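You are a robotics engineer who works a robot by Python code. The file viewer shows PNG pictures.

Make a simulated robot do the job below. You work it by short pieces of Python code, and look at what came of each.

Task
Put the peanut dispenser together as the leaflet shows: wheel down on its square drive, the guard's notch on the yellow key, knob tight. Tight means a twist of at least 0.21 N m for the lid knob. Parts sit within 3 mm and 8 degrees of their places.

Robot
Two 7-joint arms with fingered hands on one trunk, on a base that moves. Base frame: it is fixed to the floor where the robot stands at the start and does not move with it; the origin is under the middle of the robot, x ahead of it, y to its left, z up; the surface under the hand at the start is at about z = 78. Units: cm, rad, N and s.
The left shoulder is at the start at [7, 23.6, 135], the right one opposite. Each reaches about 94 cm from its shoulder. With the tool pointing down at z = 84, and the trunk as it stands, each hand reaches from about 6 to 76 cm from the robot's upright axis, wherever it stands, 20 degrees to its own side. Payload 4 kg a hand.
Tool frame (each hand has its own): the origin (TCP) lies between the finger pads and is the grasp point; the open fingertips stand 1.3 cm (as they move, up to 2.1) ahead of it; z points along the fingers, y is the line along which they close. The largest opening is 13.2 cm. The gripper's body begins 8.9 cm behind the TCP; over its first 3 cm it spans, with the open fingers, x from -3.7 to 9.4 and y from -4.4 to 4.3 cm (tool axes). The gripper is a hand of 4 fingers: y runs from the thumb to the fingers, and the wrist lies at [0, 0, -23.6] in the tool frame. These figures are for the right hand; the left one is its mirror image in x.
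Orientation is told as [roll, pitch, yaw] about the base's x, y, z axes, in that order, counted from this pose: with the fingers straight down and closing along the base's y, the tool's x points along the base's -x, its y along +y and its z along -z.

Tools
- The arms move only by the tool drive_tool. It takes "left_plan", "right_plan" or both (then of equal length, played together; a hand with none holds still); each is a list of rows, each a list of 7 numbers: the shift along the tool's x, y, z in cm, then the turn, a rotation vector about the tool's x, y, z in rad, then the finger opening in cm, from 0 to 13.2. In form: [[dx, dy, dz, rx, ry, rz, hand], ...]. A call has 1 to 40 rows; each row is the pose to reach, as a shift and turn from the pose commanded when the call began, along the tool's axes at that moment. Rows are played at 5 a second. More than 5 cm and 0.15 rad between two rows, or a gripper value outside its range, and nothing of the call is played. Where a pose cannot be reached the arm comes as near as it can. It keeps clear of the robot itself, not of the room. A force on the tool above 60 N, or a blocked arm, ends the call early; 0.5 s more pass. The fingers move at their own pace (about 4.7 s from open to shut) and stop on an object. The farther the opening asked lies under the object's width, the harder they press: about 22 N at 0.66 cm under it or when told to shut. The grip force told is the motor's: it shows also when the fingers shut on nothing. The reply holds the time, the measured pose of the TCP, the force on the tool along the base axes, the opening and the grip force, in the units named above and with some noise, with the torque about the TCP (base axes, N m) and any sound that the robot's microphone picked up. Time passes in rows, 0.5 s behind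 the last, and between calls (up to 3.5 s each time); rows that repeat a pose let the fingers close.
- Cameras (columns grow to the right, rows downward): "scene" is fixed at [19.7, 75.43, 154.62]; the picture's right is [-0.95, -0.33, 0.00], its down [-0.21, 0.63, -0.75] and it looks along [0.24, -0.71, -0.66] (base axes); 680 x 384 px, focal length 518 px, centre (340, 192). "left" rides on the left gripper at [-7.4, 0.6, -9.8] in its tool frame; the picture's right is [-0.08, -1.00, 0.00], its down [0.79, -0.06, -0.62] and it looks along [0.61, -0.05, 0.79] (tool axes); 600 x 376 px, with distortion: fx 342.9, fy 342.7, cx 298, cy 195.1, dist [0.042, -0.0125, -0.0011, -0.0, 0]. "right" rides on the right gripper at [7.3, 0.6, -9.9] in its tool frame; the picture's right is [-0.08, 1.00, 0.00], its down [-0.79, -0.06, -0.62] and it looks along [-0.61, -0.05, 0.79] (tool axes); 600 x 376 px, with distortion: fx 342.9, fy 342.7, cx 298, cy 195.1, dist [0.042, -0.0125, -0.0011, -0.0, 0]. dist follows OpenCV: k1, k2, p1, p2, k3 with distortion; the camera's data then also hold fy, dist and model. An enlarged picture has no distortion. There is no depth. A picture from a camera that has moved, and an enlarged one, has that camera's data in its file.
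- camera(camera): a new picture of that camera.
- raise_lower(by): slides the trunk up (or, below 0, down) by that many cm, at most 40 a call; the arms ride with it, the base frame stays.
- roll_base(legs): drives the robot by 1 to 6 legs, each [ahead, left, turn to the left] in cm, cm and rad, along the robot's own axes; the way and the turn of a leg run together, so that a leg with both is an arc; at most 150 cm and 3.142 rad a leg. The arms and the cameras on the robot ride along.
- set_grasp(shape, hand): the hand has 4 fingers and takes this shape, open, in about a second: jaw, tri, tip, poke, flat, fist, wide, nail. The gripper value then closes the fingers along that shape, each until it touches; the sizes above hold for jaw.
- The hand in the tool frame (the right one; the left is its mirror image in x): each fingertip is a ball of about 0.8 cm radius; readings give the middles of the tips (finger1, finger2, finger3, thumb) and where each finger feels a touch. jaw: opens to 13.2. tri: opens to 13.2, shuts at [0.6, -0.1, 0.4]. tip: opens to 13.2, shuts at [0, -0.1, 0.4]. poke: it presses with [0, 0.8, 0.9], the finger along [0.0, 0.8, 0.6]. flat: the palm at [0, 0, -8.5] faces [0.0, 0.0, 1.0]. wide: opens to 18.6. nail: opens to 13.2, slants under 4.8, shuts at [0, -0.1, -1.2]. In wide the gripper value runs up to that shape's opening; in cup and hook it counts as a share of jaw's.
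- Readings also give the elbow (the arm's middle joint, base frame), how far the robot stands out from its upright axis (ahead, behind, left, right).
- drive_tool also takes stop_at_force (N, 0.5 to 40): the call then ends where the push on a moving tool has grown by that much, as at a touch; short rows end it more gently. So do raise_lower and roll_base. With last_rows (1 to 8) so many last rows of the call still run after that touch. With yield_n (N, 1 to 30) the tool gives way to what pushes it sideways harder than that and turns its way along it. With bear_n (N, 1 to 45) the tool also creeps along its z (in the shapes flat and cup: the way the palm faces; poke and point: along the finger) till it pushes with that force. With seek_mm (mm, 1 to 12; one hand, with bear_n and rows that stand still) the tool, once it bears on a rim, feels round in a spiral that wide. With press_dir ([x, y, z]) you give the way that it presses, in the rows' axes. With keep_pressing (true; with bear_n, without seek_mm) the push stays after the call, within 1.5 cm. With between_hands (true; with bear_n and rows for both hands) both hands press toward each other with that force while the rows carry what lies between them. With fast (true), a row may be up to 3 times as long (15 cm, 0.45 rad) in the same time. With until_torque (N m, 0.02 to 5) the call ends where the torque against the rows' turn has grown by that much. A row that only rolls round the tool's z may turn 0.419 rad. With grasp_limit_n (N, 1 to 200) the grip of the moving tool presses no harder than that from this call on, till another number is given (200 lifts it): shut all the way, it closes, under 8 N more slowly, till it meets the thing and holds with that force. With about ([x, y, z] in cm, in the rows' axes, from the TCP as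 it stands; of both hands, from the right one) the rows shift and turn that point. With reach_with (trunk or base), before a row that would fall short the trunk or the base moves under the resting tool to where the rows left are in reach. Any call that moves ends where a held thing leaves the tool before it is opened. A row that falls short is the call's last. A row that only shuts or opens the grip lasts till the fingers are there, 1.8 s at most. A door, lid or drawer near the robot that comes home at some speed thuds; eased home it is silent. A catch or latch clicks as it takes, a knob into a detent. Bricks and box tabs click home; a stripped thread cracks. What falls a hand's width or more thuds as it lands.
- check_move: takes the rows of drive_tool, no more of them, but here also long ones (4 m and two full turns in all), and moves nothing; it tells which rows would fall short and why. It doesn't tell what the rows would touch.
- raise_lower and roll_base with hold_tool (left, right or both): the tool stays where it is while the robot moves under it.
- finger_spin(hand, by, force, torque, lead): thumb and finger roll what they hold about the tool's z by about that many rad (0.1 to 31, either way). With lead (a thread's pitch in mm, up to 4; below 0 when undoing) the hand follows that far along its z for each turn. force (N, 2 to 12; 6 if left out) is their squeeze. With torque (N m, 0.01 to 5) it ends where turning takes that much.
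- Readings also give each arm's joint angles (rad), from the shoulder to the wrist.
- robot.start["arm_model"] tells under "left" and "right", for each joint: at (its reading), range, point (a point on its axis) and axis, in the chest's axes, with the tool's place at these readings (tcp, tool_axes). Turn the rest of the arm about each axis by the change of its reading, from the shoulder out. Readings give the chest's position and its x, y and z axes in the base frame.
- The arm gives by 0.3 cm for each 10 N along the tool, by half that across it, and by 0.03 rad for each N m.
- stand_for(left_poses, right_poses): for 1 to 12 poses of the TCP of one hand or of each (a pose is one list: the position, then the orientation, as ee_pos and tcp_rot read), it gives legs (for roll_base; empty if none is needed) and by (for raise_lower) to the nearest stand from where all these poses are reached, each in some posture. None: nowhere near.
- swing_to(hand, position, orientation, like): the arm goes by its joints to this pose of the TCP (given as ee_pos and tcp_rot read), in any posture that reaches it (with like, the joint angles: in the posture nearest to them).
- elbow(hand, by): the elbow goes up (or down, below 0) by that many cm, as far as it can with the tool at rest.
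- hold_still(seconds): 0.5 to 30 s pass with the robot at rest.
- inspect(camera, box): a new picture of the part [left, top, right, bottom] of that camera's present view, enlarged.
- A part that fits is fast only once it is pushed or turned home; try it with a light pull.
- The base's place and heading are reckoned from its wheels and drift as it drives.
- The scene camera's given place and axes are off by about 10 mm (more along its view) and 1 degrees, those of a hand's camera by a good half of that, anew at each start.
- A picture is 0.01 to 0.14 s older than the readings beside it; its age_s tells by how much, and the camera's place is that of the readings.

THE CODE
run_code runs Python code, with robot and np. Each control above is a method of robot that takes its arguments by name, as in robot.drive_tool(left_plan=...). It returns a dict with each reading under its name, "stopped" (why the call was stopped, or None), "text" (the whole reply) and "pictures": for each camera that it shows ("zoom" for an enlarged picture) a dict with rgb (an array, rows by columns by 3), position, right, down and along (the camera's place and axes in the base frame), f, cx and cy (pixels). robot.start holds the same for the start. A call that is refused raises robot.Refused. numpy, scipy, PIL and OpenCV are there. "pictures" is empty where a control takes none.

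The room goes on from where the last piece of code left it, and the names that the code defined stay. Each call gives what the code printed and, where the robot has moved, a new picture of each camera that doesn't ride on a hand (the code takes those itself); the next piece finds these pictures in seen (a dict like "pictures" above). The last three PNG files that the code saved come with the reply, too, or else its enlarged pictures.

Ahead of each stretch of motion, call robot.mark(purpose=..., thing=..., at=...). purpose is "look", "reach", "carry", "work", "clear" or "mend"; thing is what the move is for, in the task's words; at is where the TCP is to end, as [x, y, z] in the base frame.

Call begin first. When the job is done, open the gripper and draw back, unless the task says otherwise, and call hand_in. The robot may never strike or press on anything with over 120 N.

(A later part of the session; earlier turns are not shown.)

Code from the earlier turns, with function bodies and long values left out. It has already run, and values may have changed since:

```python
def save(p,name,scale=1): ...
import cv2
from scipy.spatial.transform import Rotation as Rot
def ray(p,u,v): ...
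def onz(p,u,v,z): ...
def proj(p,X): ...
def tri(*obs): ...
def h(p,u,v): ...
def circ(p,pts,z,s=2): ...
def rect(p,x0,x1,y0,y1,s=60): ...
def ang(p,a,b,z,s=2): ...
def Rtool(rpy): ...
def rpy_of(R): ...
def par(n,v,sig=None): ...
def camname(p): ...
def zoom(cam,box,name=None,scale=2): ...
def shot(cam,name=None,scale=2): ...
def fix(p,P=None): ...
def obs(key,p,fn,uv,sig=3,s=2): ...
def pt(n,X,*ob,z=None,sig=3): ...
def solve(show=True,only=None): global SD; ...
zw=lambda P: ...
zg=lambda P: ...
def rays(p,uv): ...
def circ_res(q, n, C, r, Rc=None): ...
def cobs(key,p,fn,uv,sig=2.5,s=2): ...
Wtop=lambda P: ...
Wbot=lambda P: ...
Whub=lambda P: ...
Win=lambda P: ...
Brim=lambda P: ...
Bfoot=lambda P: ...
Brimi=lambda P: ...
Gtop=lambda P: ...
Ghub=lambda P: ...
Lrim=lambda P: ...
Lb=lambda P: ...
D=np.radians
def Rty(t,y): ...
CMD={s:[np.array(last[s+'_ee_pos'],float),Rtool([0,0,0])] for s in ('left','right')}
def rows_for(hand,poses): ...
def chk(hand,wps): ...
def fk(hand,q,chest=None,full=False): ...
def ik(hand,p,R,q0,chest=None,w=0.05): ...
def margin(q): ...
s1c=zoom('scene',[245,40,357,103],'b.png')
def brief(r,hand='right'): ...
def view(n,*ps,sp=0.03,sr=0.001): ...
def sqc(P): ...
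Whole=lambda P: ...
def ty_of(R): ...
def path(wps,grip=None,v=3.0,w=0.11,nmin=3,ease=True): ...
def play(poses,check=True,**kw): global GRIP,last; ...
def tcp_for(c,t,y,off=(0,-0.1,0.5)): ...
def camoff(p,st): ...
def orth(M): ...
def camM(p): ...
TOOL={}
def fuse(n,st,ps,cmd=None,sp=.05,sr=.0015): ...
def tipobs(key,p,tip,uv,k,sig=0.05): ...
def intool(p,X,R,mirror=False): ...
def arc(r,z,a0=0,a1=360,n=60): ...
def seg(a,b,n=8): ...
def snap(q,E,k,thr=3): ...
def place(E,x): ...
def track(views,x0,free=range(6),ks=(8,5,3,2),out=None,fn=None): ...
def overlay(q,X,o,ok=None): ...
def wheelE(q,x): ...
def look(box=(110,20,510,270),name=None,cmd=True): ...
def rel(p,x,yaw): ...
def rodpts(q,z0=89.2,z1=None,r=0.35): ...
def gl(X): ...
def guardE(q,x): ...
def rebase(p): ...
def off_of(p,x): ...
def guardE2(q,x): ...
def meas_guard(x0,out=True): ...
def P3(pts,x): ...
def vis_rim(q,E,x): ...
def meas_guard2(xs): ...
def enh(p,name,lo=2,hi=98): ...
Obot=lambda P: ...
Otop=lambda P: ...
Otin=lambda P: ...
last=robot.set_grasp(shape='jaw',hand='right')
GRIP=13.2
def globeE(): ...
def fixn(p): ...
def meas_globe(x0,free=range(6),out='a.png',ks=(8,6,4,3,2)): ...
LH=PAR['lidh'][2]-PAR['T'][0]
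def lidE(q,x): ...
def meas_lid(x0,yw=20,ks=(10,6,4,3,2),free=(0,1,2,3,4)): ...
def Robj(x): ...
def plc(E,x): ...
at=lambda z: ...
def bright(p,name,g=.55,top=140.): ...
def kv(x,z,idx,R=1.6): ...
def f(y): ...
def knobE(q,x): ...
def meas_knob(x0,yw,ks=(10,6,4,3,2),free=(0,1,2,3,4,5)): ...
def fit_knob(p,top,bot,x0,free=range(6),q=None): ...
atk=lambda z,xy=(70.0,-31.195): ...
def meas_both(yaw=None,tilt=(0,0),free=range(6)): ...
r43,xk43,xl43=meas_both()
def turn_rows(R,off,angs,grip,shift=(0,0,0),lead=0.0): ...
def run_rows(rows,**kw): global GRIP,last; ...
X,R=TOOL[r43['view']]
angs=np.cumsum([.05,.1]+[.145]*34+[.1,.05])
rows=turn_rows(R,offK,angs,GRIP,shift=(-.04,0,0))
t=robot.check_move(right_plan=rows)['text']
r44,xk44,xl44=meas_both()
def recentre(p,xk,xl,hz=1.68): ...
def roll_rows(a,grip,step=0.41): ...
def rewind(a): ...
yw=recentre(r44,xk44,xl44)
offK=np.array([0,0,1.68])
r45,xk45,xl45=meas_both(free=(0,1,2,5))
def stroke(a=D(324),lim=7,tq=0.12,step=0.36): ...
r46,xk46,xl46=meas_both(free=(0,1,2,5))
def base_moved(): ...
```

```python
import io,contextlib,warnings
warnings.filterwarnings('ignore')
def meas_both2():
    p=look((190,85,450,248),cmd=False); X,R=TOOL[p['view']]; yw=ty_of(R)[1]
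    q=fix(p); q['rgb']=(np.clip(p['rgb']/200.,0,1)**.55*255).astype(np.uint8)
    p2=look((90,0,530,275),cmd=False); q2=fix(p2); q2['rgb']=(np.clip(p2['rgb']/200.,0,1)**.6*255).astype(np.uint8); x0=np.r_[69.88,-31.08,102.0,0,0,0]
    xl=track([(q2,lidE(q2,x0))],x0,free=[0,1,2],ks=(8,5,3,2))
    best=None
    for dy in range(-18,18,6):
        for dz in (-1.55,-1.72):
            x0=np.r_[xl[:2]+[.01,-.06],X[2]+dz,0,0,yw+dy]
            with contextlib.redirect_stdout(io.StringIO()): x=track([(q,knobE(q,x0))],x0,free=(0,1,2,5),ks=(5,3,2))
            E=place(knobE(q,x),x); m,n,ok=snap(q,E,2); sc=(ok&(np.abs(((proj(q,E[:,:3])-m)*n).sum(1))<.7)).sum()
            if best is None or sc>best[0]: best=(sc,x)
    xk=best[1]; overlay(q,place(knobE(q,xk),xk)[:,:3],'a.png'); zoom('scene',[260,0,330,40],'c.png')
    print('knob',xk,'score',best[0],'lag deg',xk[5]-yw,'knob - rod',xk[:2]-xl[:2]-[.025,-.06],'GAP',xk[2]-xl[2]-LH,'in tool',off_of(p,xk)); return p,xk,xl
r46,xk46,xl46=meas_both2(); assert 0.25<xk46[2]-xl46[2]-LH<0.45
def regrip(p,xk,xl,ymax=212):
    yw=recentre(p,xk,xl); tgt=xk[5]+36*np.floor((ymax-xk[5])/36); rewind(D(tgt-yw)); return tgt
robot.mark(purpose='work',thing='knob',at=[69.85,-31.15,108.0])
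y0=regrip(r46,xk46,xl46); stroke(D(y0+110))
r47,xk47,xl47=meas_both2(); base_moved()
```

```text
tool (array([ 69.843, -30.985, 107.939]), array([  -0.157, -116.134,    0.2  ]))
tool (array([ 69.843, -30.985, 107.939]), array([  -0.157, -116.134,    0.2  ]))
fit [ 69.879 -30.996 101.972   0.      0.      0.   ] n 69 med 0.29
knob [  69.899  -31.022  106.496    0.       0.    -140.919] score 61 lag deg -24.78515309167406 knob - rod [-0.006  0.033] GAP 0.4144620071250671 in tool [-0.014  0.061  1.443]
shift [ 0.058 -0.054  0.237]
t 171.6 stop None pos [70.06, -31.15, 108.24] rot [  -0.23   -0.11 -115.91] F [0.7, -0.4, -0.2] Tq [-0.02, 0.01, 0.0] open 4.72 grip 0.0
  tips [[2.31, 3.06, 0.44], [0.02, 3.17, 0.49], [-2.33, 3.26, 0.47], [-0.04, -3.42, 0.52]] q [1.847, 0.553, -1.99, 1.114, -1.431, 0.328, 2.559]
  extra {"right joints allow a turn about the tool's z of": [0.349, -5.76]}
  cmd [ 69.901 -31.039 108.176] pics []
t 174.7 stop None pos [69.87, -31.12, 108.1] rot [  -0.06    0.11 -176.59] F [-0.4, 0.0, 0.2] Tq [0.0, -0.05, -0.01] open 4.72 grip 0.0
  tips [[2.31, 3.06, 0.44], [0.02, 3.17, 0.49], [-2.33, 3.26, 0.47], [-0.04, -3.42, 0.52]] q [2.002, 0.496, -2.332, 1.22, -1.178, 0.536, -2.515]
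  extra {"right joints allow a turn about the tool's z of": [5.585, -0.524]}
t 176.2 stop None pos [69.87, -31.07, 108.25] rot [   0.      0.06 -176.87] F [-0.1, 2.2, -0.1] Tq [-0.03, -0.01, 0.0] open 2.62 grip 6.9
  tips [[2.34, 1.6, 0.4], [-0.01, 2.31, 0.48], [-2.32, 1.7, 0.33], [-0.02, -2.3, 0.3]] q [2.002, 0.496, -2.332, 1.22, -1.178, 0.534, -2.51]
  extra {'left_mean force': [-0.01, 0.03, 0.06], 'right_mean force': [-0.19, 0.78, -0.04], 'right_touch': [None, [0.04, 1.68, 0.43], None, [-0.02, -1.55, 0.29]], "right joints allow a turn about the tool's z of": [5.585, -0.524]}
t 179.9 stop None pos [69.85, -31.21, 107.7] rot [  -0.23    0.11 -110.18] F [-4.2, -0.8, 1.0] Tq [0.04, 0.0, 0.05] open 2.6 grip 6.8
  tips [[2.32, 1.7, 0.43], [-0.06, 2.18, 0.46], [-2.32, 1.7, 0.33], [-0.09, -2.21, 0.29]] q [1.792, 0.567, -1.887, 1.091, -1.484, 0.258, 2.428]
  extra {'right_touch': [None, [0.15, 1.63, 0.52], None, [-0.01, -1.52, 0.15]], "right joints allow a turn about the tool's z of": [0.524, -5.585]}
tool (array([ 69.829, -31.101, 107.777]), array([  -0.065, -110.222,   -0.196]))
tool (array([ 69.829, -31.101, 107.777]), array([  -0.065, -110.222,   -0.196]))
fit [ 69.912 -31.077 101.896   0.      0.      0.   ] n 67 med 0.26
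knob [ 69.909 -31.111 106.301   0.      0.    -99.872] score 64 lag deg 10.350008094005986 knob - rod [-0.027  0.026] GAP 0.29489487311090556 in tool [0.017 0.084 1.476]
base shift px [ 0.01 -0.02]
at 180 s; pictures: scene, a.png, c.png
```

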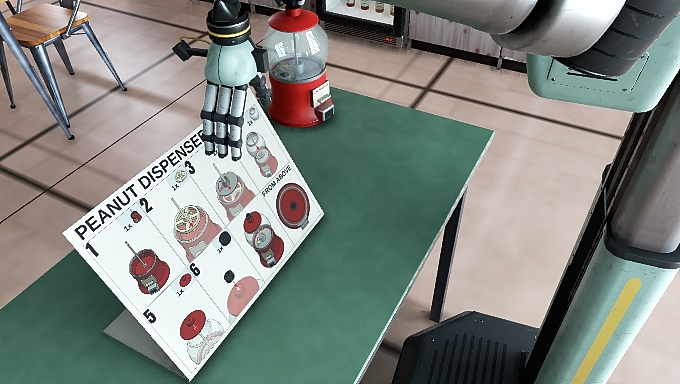

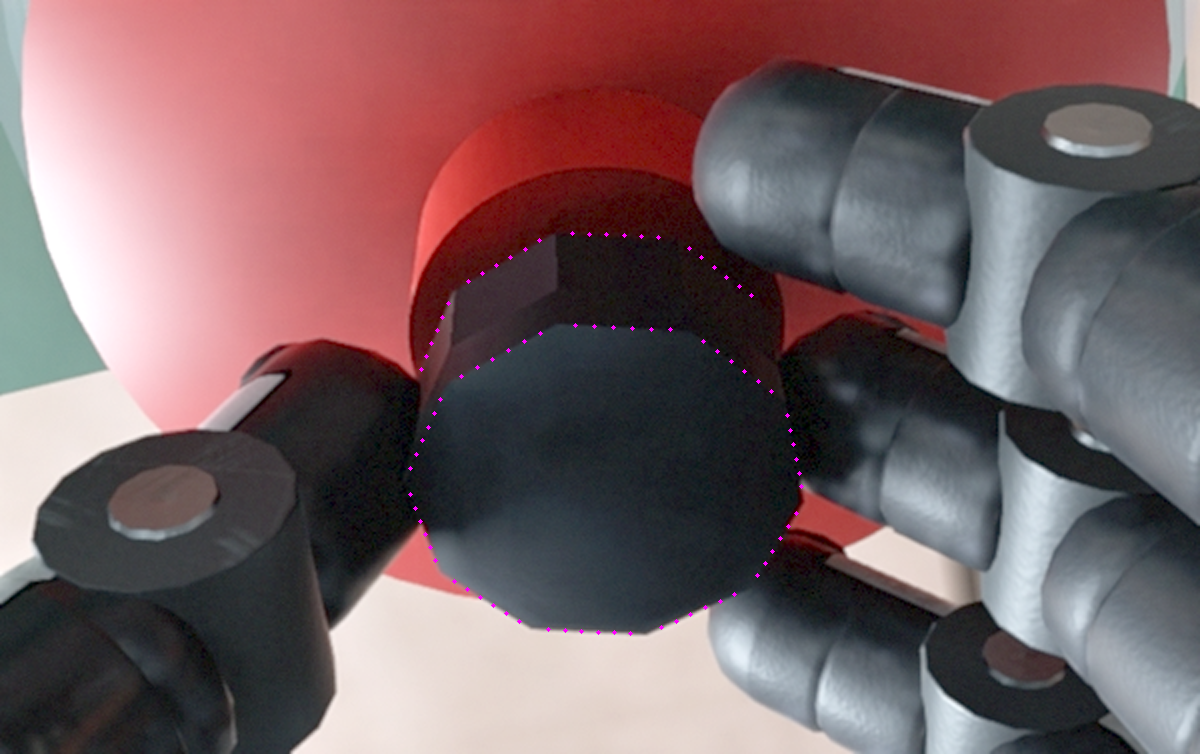

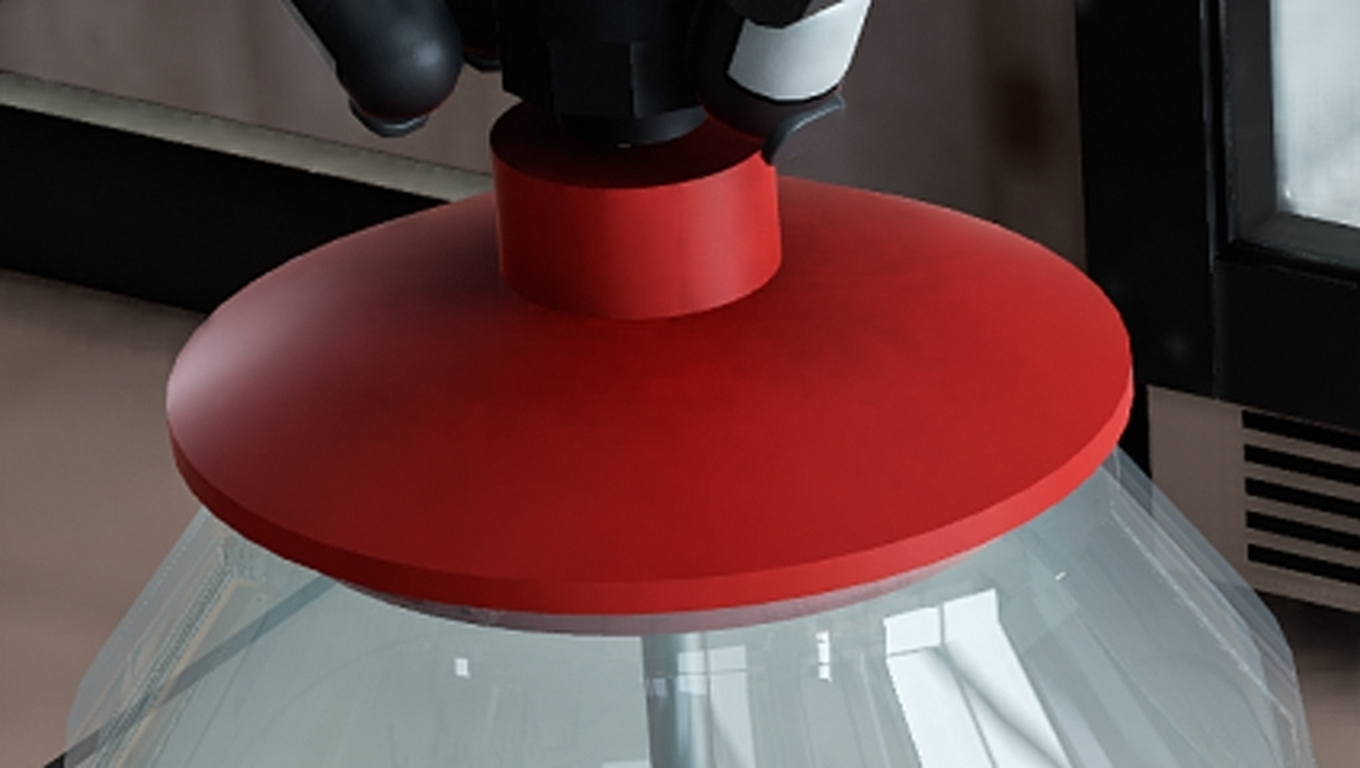

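```python
p,xk,xl=r47,xk47,xl47
for i in range(2):
    robot.mark(purpose='work',thing='knob',at=[69.85,-31.15,107.9-.1*i])
    b=np.array([-.08,0,0,0,0,0]); y0=regrip(p,xk+b,xl+b,ymax=214); r=stroke(D(y0+98))
    p,xk,xl=meas_both2(); base_moved()
    if r['stopped'] or xk[2]-xl[2]-LH<0.1: break
```

```text
shift [ 0.014 -0.023  0.204]
t 182.3 stop None pos [70.04, -31.08, 108.1] rot [   0.4    -0.11 -109.66] F [-0.3, 0.9, 0.6] Tq [-0.03, 0.0, 0.0] open 4.76 grip 0.2
  tips [[2.26, 3.22, 0.49], [-0.02, 3.22, 0.41], [-2.27, 3.19, 0.47], [0.01, -3.3, 0.43]] q [1.829, 0.564, -1.955, 1.119, -1.442, 0.295, 2.447]
  extra {"right joints allow a turn about the tool's z of": [0.524, -5.585]}
  cmd [ 69.843 -31.124 107.981] pics []
t 185.4 stop None pos [69.85, -31.15, 108.0] rot [   0.23    0.11 -171.09] F [0.2, 0.3, 0.4] Tq [0.01, -0.03, 0.01] open 4.76 grip 0.1
  tips [[2.26, 3.22, 0.49], [-0.02, 3.22, 0.41], [-2.27, 3.19, 0.47], [0.04, -3.39, 0.42]] q [2.018, 0.489, -2.37, 1.237, -1.141, 0.546, -2.585]
  extra {"right joints allow a turn about the tool's z of": [5.76, -0.524]}
t 186.9 stop None pos [69.85, -31.11, 107.97] rot [   0.17    0.11 -171.43] F [0.5, 3.0, 0.7] Tq [-0.03, 0.03, 0.0] open 2.79 grip 7.3
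  tips [[2.35, 1.97, 0.46], [0.06, 2.34, 0.47], [-2.28, 1.86, 0.42], [-0.01, -2.28, 0.33]] q [2.018, 0.489, -2.368, 1.239, -1.141, 0.545, -2.58]
  extra {'left_mean force': [-0.12, -0.27, 0.03], 'right_mean force': [-0.25, 0.86, 0.12], 'right_touch': [None, [-0.01, 1.68, 0.52], None, [-0.03, -1.53, 0.27]], "right joints allow a turn about the tool's z of": [5.76, -0.524]}
t 190.5 stop None pos [69.71, -31.15, 107.59] rot [  0.    -0.11 -97.52] F [-2.3, -0.2, 0.5] Tq [0.02, -0.03, 0.05] open 2.46 grip 6.8
  tips [[2.34, 1.69, 0.38], [0.06, 2.34, 0.47], [-2.3, 1.69, 0.39], [0.04, -2.15, 0.3]] q [1.789, 0.576, -1.88, 1.105, -1.482, 0.244, 2.217]
  extra {'right_touch': [None, [0.0, 1.68, 0.53], None, [-0.11, -1.36, 0.21]], "right joints allow a turn about the tool's z of": [0.698, -5.411]}
tool (array([ 69.727, -31.116, 107.593]), array([  0.126, -97.553,   0.02 ]))
tool (array([ 69.727, -31.116, 107.593]), array([  0.126, -97.553,   0.02 ]))
fit [ 69.87  -31.087 101.817   0.      0.      0.   ] n 75 med 0.27
knob [ 69.866 -31.115 106.141   0.      0.    -87.198] score 67 lag deg 10.354811575143856 knob - rod [-0.029  0.031] GAP 0.21355383282430296 in tool [0.022 0.138 1.452]
base shift px [ 0.01 -0.02]
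shift [ 0.074 -0.015  0.228]
t 192.4 stop None pos [69.93, -31.22, 107.87] rot [  0.06   0.06 -97.4 ] F [-0.6, 0.2, 0.6] Tq [0.0, 0.0, 0.04] open 4.74 grip 0.1
  tips [[2.24, 3.15, 0.52], [0.08, 3.22, 0.5], [-2.31, 3.22, 0.5], [-0.03, -3.42, 0.38]] q [1.827, 0.565, -1.957, 1.117, -1.442, 0.298, 2.229]
  extra {"right joints allow a turn about the tool's z of": [0.698, -5.411]}
  cmd [ 69.8   -31.131 107.821] pics []
t 195.6 stop None pos [69.96, -31.19, 107.86] rot [   0.06   -0.17 -158.94] F [-0.1, 0.0, 0.0] Tq [0.02, 0.03, 0.01] open 4.74 grip 0.0
  tips [[2.24, 3.15, 0.52], [0.08, 3.22, 0.5], [-2.31, 3.22, 0.5], [-0.03, -3.42, 0.38]] q [2.021, 0.48, -2.386, 1.23, -1.129, 0.564, -2.796]
  extra {"right joints allow a turn about the tool's z of": [5.934, -0.175]}
t 197.0 stop None pos [69.91, -31.02, 107.88] rot [   0.06   -0.17 -159.05] F [-0.7, 1.6, -0.2] Tq [-0.02, -0.03, 0.01] open 2.7 grip 7.0
  tips [[2.32, 1.7, 0.41], [0.03, 2.32, 0.55], [-2.37, 1.94, 0.43], [-0.07, -2.32, 0.27]] q [2.021, 0.48, -2.386, 1.232, -1.129, 0.564, -2.793]
  extra {'left_mean force': [-0.05, 0.06, -0.21], 'right_mean force': [-0.54, 1.39, -0.06], 'right_touch': [None, [-0.16, 1.75, 0.52], None, [-0.09, -1.49, 0.3]], "right joints allow a turn about the tool's z of": [5.934, -0.175]}
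t 200.7 stop None pos [69.75, -31.21, 107.63] rot [  0.11   0.06 -98.03] F [-3.1, -1.9, 0.4] Tq [0.02, 0.0, 0.06] open 2.61 grip 6.9
  tips [[2.34, 1.72, 0.35], [-0.01, 2.14, 0.44], [-2.39, 1.7, 0.44], [0.06, -2.27, 0.32]] q [1.785, 0.578, -1.876, 1.101, -1.482, 0.243, 2.22]
  extra {'right_touch': [None, [0.02, 1.57, 0.54], None, [0.01, -1.57, 0.19]], "right joints allow a turn about the tool's z of": [0.698, -5.411]}
tool (array([ 69.733, -31.142, 107.677]), array([ -0.027, -98.058,   0.146]))
tool (array([ 69.733, -31.142, 107.677]), array([ -0.027, -98.058,   0.146]))
fit [ 69.851 -31.03  101.957   0.      0.      0.   ] n 75 med 0.27
knob [ 69.822 -31.05  106.207   0.      0.    -85.487] score 65 lag deg 12.570621815711533 knob - rod [-0.054  0.04 ] GAP 0.14059256587397329 in tool [0.103 0.072 1.47 ]
base shift px [ 0.01 -0.02]
at 201 s; pictures: scene, a.png, c.png
```

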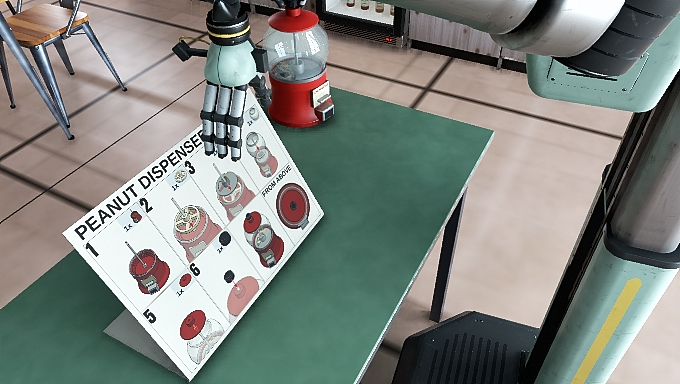

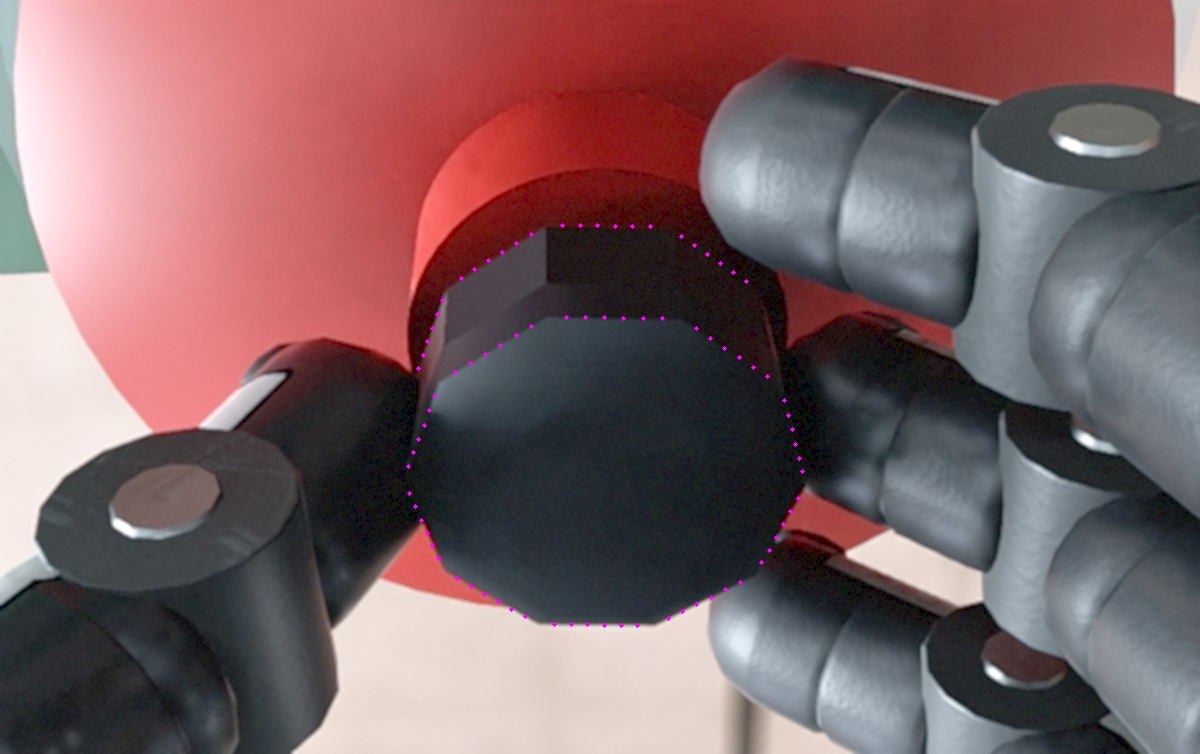

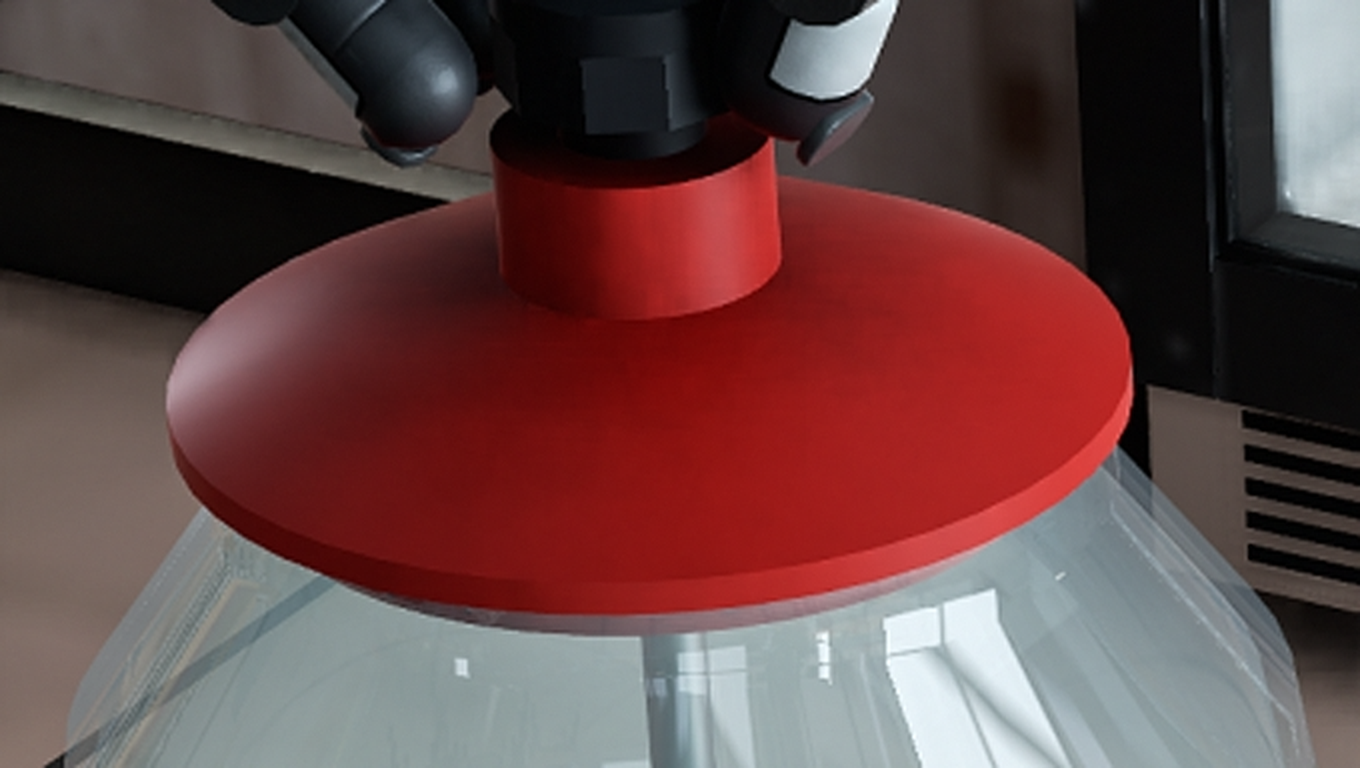

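```python
robot.mark(purpose='work',thing='knob',at=[69.85,-31.15,107.9])
b=np.array([-.04,0,0,0,0,0]); yw=recentre(p,xk+b,xl+b,hz=1.62); tgt=xk[5]+36*np.floor((214-xk[5])/36); rewind(D(tgt-yw))
run_rows([[0,0,0,0,0,0,1.3]]*6,grasp_limit_n=18)
p,xk,xl=meas_both2(); base_moved()
```

```text
shift [0.077 0.073 0.15 ]
t 202.7 stop None pos [69.95, -31.15, 107.93] rot [  0.17   0.11 -97.98] F [-0.2, 1.0, -0.3] Tq [0.01, 0.02, -0.01] open 4.88 grip 0.0
  tips [[2.29, 3.21, 0.5], [-0.01, 3.17, 0.51], [-2.32, 3.23, 0.53], [-0.04, -3.45, 0.29]] q [1.831, 0.562, -1.967, 1.119, -1.431, 0.307, 2.244]
  extra {"right joints allow a turn about the tool's z of": [0.698, -5.411]}
  cmd [ 69.809 -31.07  107.827] pics []
t 205.9 stop None pos [70.11, -31.1, 107.67] rot [   0.11   -0.29 -157.16] F [0.3, -0.7, -0.5] Tq [0.0, 0.0, -0.01] open 4.88 grip 0.1
  tips [[2.29, 3.21, 0.5], [-0.01, 3.17, 0.51], [-2.32, 3.23, 0.53], [-0.04, -3.45, 0.29]] q [2.03, 0.463, -2.421, 1.234, -1.1, 0.581, -2.805]
  extra {"right joints allow a turn about the tool's z of": [5.934, -0.175]}
t 208.1 stop None pos [69.92, -30.89, 107.67] rot [   0.29   -0.17 -157.45] F [-1.2, 3.3, 0.3] Tq [-0.07, -0.09, -0.01] open 2.14 grip 18.2
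  tips [[2.31, 0.7, 0.17], [0.05, 2.37, 0.59], [-2.32, 1.1, 0.31], [0.02, -1.99, 0.35]] q [2.032, 0.464, -2.417, 1.239, -1.1, 0.578, -2.796]
  extra {'left_mean force': [0.01, 0.0, 0.1], 'right_mean force': [0.42, 1.45, 0.15], 'right_touch': [None, [-0.24, 1.78, 0.58], [-1.77, 0.67, 0.23], [-0.24, -1.35, 0.18]], "right joints allow a turn about the tool's z of": [5.934, -0.175]}
tool (array([ 69.985, -30.818, 107.65 ]), array([   0.178, -157.422,    0.253]))
tool (array([ 69.985, -30.818, 107.65 ]), array([   0.178, -157.422,    0.253]))
fit [ 69.823 -31.06  101.9     0.      0.      0.   ] n 74 med 0.36
knob [  69.847  -31.104  106.155    0.       0.    -157.049] score 44 lag deg 0.3732081379237968 knob - rod [-0.002  0.016] GAP 0.14510729802647404 in tool [-0.234  0.205  1.497]
base shift px [ 0.01 -0.02]
at 208 s; pictures: scene, a.png, c.png
```

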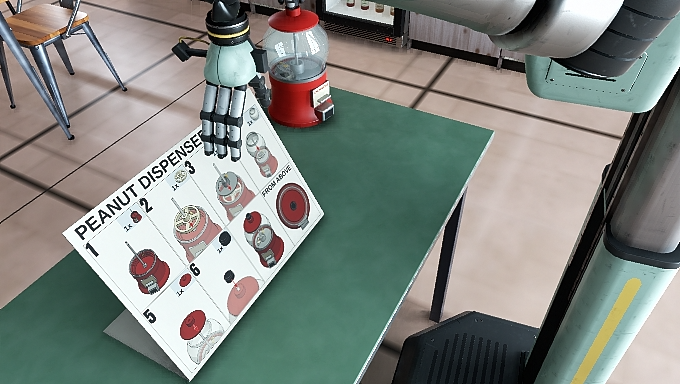

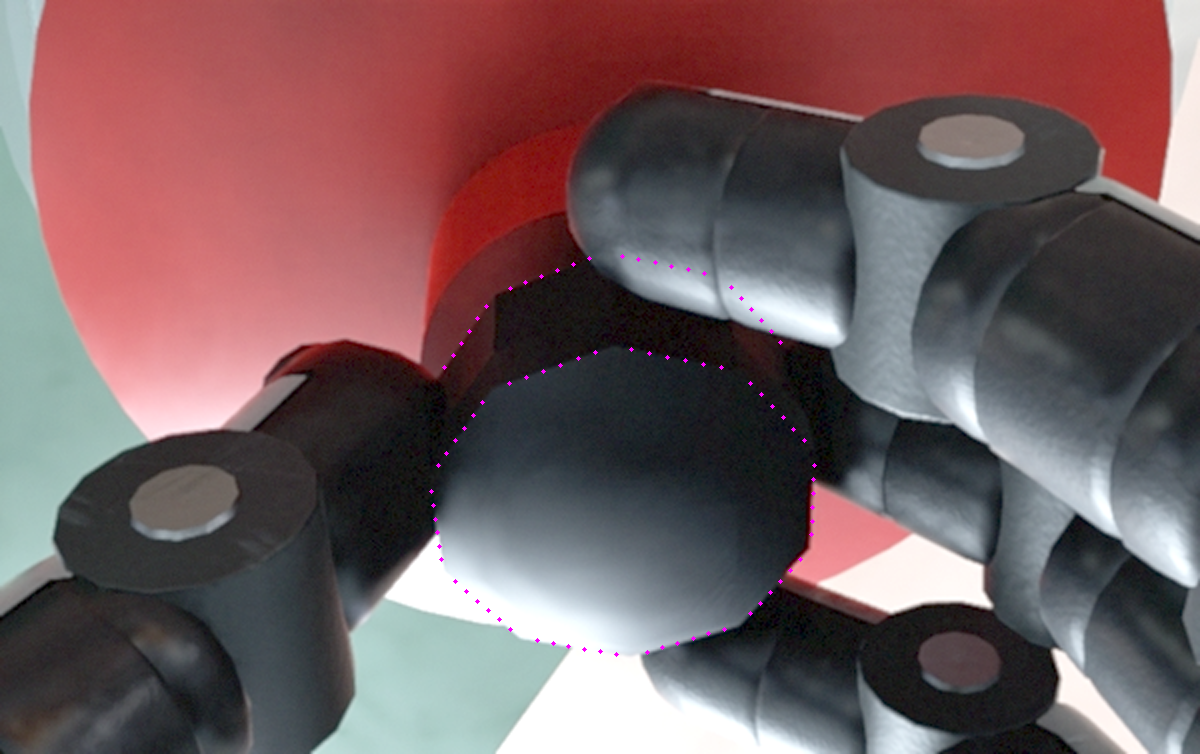

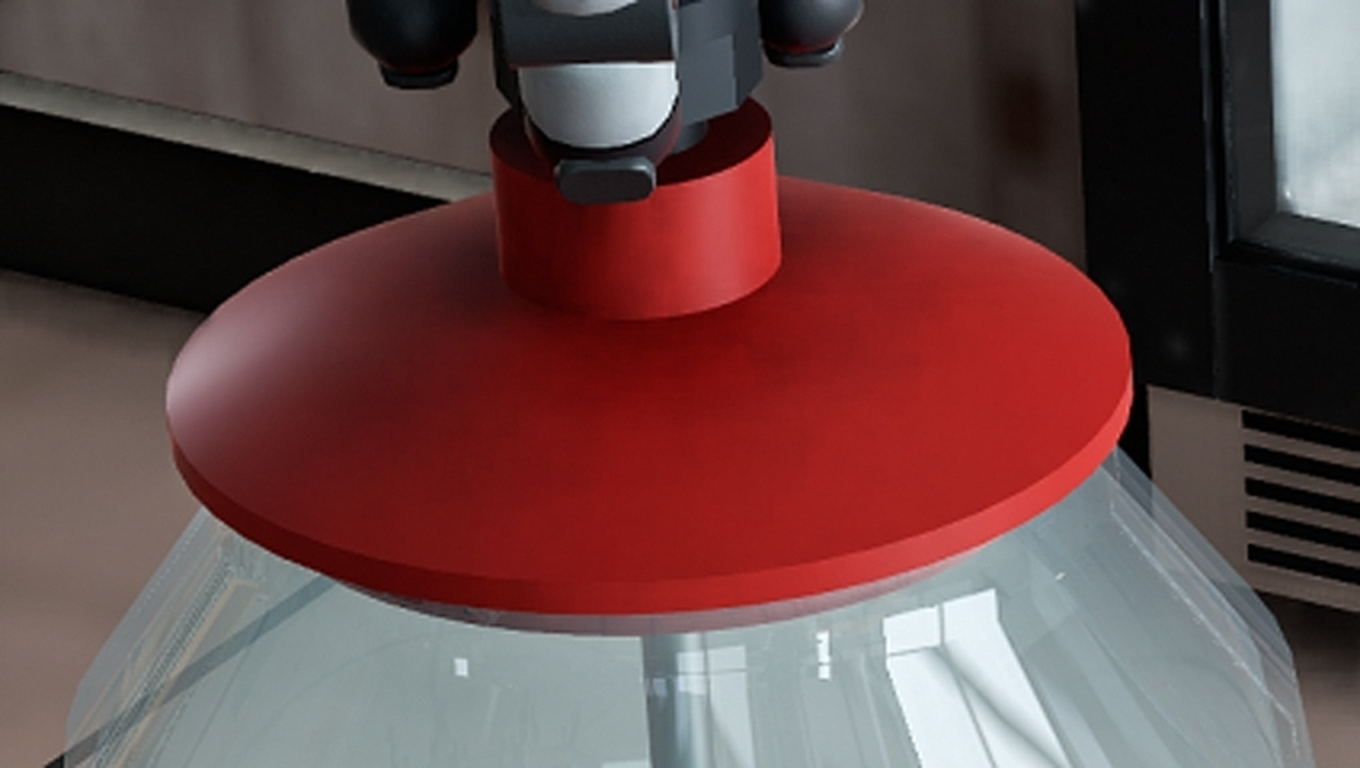

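```python
X,R=TOOL[p['view']]; offK=off_of(p,xk)
angs=np.cumsum([.05,.1]+[.14]*33); rows=turn_rows(R,offK,angs,GRIP,lead=0.1)
t=robot.check_move(right_plan=rows)['text']; assert 'every row' in t,t
run_rows(rows,until_torque=0.15)
p,xk,xl=meas_both2(); base_moved()
```

```text
t 210.7 stop stopped in row 10 (right hand): the torque grew by the amount asked; the commanded pose is now the measured one pos [70.14, -31.18, 107.72] rot [  0.46  -0.52 138.03] F [0.2, 2.8, -0.4] Tq [-0.08, 0.02, 0.14] open 2.08 grip 17.8
  tips [[2.31, 0.7, 0.17], [-0.03, 2.18, 0.6], [-2.32, 1.1, 0.31], [0.02, -1.99, 0.35]] q [1.922, 0.511, -2.19, 1.138, -1.302, 0.463, -1.817]
  extra {'right_touch': [None, [-0.21, 1.77, 0.56], [-1.77, 0.83, 0.27], [-0.08, -1.42, 0.18]], "right joints allow a turn about the tool's z of": [4.887, -1.396], 'stopped in row 10 (right hand)': 'the torque grew by the amount asked; the commanded pose is now the measured one'}
tool (array([ 70.234, -31.193, 107.708]), array([  0.561, 138.01 ,   0.48 ]))
tool (array([ 70.234, -31.193, 107.708]), array([  0.561, 138.01 ,   0.48 ]))
fit [ 69.868 -31.049 101.965   0.      0.      0.   ] n 64 med 0.38
knob [ 69.897 -31.128 106.194   0.      0.    141.667] score 46 lag deg 3.657117019456706 knob - rod [ 0.004 -0.019] GAP 0.11845269561737837 in tool [-0.279  0.164  1.519]
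base shift px [ 0.01 -0.03]
at 211 s; pictures: scene, a.png, c.png
```

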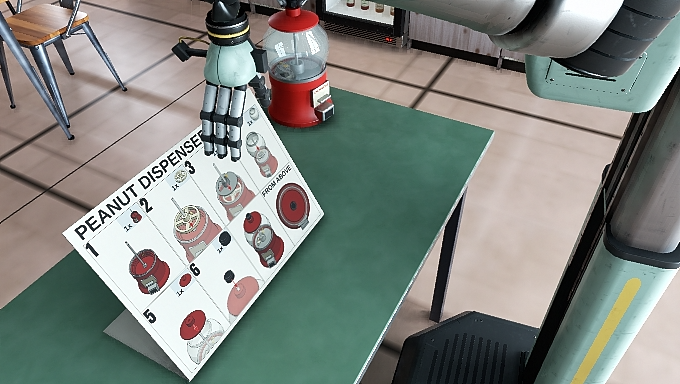

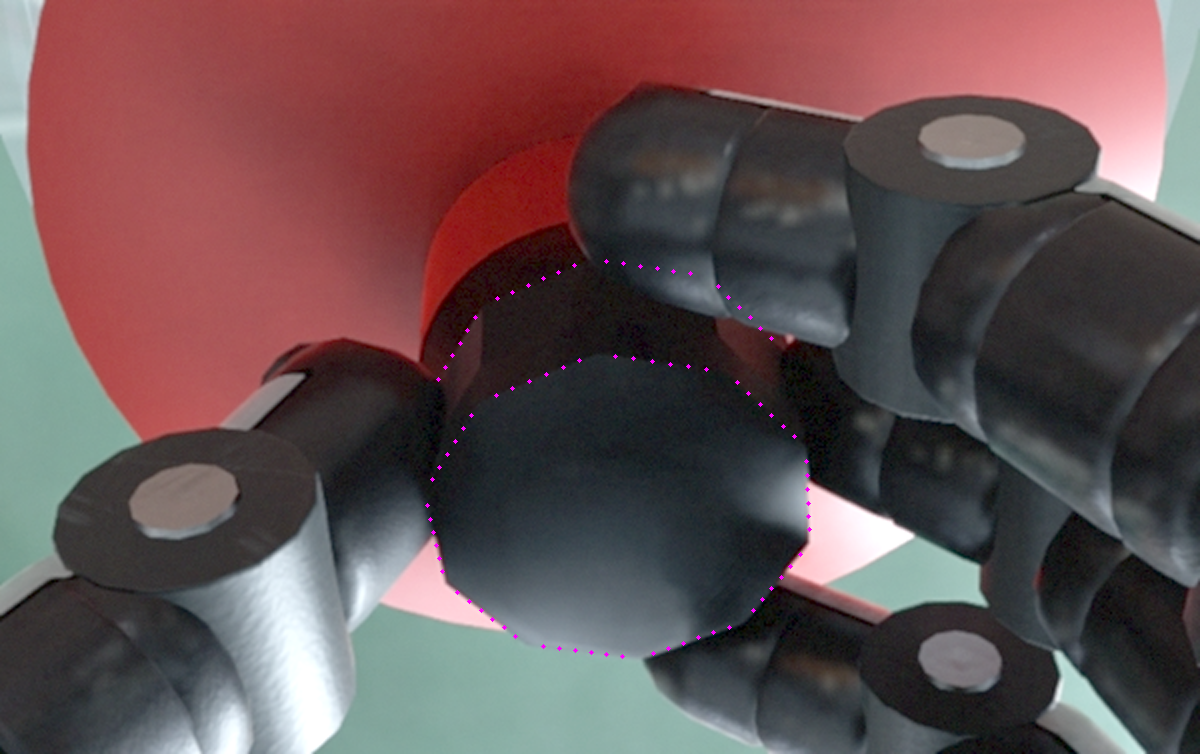

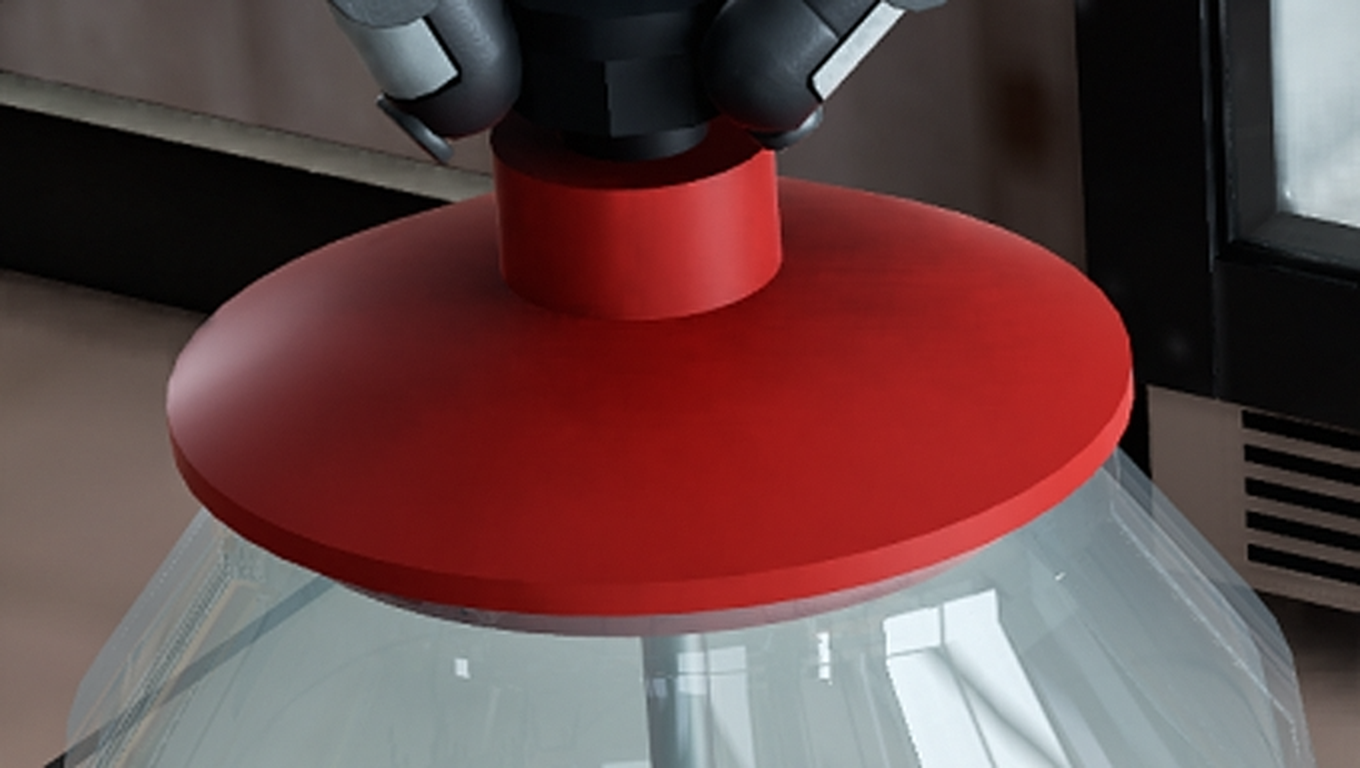

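```python
X,R=TOOL[p['view']]; offK=off_of(p,xk); k0=xk[5]
angs=np.cumsum([.04]*30); rows=turn_rows(R,offK,angs,GRIP,shift=(0,.03,0))
run_rows(rows,until_torque=0.16)
p,xk,xl=meas_both2(); base_moved()
```

```text
t 216.6 stop stopped in row 14 (right hand): the torque grew by the amount asked; the commanded pose is now the measured one pos [70.12, -31.22, 107.68] rot [  0.52  -0.69 108.46] F [1.2, 2.9, -0.2] Tq [-0.04, 0.02, 0.21] open 1.84 grip 17.8
  tips [[2.29, 0.52, 0.18], [-0.06, 2.3, 0.63], [-2.26, 0.85, 0.33], [0.02, -1.99, 0.35]] q [1.894, 0.527, -2.128, 1.122, -1.34, 0.429, -1.33]
  extra {'right_touch': [None, [-0.08, 1.83, 0.6], [-1.72, 0.71, 0.14], [0.08, -1.32, 0.27]], "right joints allow a turn about the tool's z of": [4.363, -1.92], 'stopped in row 14 (right hand)': 'the torque grew by the amount asked; the commanded pose is now the measured one'}
tool (array([ 70.182, -31.284, 107.666]), array([  0.761, 108.448,   0.477]))
tool (array([ 70.182, -31.284, 107.666]), array([  0.761, 108.448,   0.477]))
fit [ 69.845 -31.096 101.974   0.      0.      0.   ] n 62 med 0.38
knob [ 69.869 -31.179 106.195   0.      0.     97.084] score 47 lag deg -11.363860386118603 knob - rod [-0.001 -0.024] GAP 0.11124641003789293 in tool [-0.178  0.252  1.476]
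base shift px [0.01 0.  ]
at 217 s; pictures: scene, a.png, c.png
```

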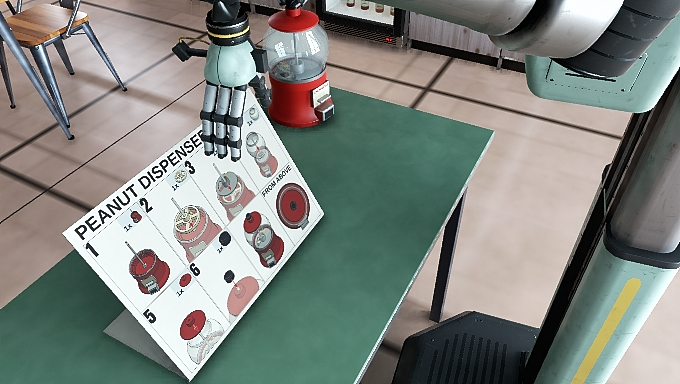

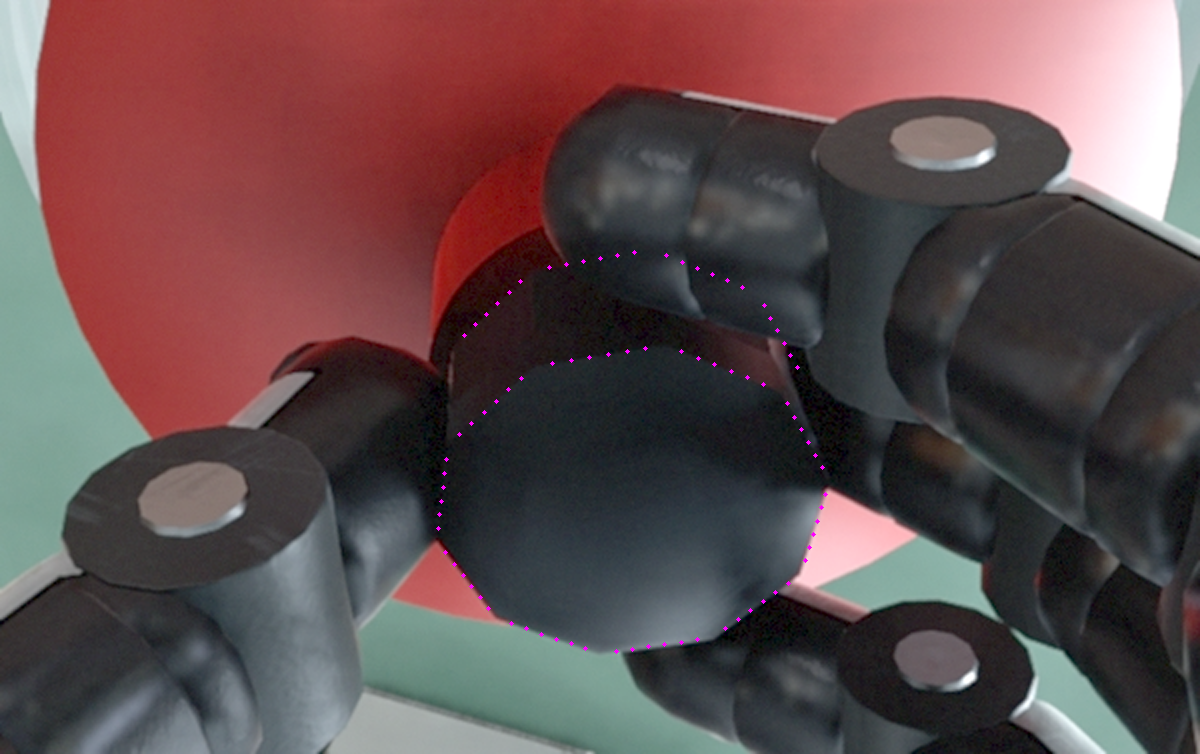

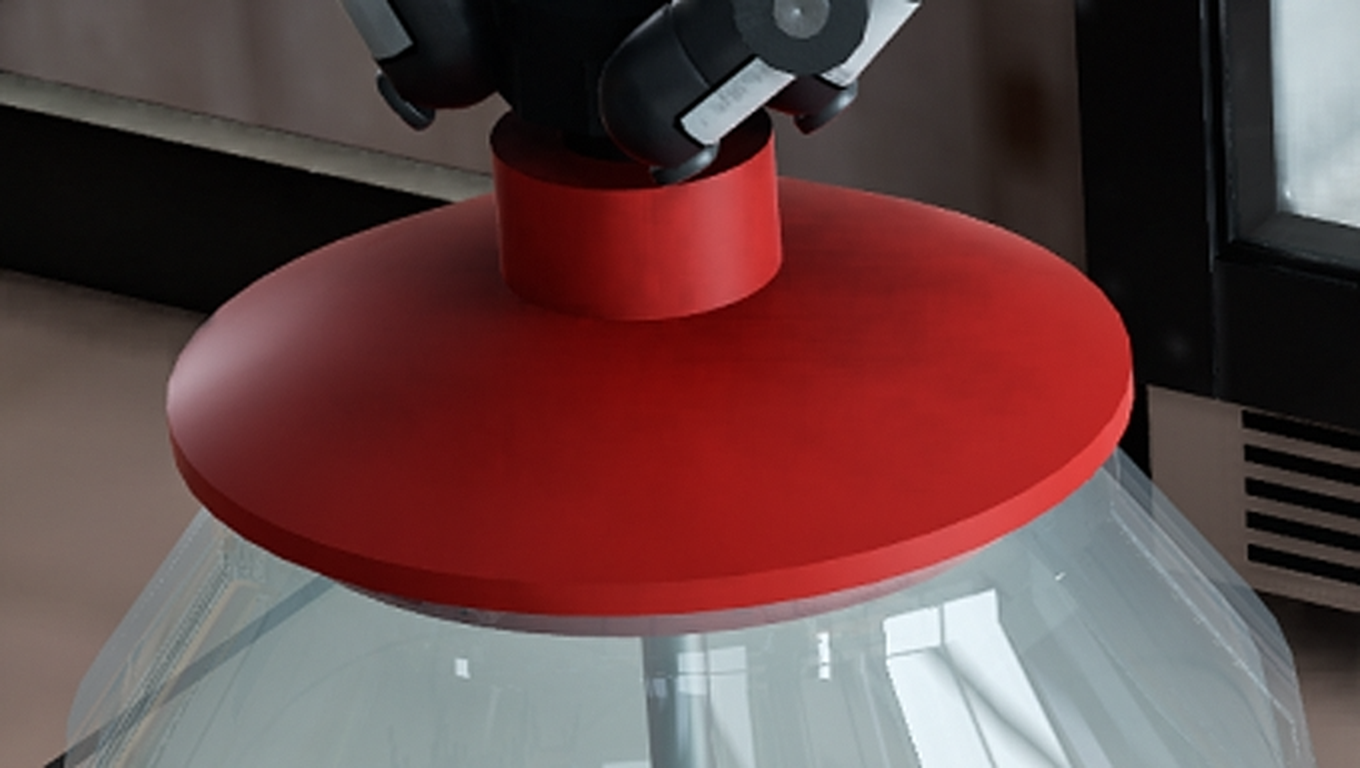

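```python
run_rows([[0,0,0,0,0,0,0.0]]*4,grasp_limit_n=26)
last=robot.hold_still(seconds=0.5); brief(last)
p,xk,xl=meas_both2()
```

```text
t 217.6 stop None pos [70.14, -31.21, 107.67] rot [  0.52  -0.69 108.46] F [0.2, 2.9, -0.4] Tq [-0.06, 0.02, 0.22] open 1.79 grip 21.9
  tips [[2.35, 0.22, 0.12], [-0.06, 2.3, 0.63], [-2.28, 0.75, 0.24], [-0.01, -1.92, 0.29]] q [1.894, 0.527, -2.128, 1.122, -1.339, 0.429, -1.33]
  extra {'left_mean force': [0.29, -0.05, 0.07], 'right_mean force': [1.07, 3.06, 0.06], 'right_touch': [None, [-0.08, 1.88, 0.65], [-1.71, 0.57, 0.08], [-0.02, -1.35, 0.27]], "right joints allow a turn about the tool's z of": [4.363, -1.92]}
t 218.2 stop None pos [70.14, -31.21, 107.67] rot [  0.52  -0.69 108.46] F [1.7, 3.1, -0.4] Tq [-0.06, 0.02, 0.24] open 1.79 grip 21.7
  tips [[2.35, 0.22, 0.12], [-0.06, 2.3, 0.63], [-2.28, 0.75, 0.24], [-0.01, -1.92, 0.29]] q [1.894, 0.527, -2.128, 1.122, -1.339, 0.429, -1.33]
  extra {'left_mean force': [-0.07, 0.27, -0.3], 'right_mean force': [0.83, 3.13, 0.02], 'right_touch': [None, [-0.09, 1.79, 0.63], [-1.65, 0.55, 0.08], [0.0, -1.35, 0.25]]}
tool (array([ 70.201, -31.27 , 107.66 ]), array([  0.748, 108.463,   0.476]))
tool (array([ 70.201, -31.27 , 107.66 ]), array([  0.748, 108.463,   0.476]))
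fit [ 69.848 -31.088 101.991   0.      0.      0.   ] n 61 med 0.43
knob [ 69.871 -31.182 106.203   0.      0.     96.919] score 55 lag deg -11.544412088121916 knob - rod [-0.003 -0.034] GAP 0.10267818042096621 in tool [-0.169  0.274  1.462]
at 218 s; pictures: scene, a.png, c.png
```

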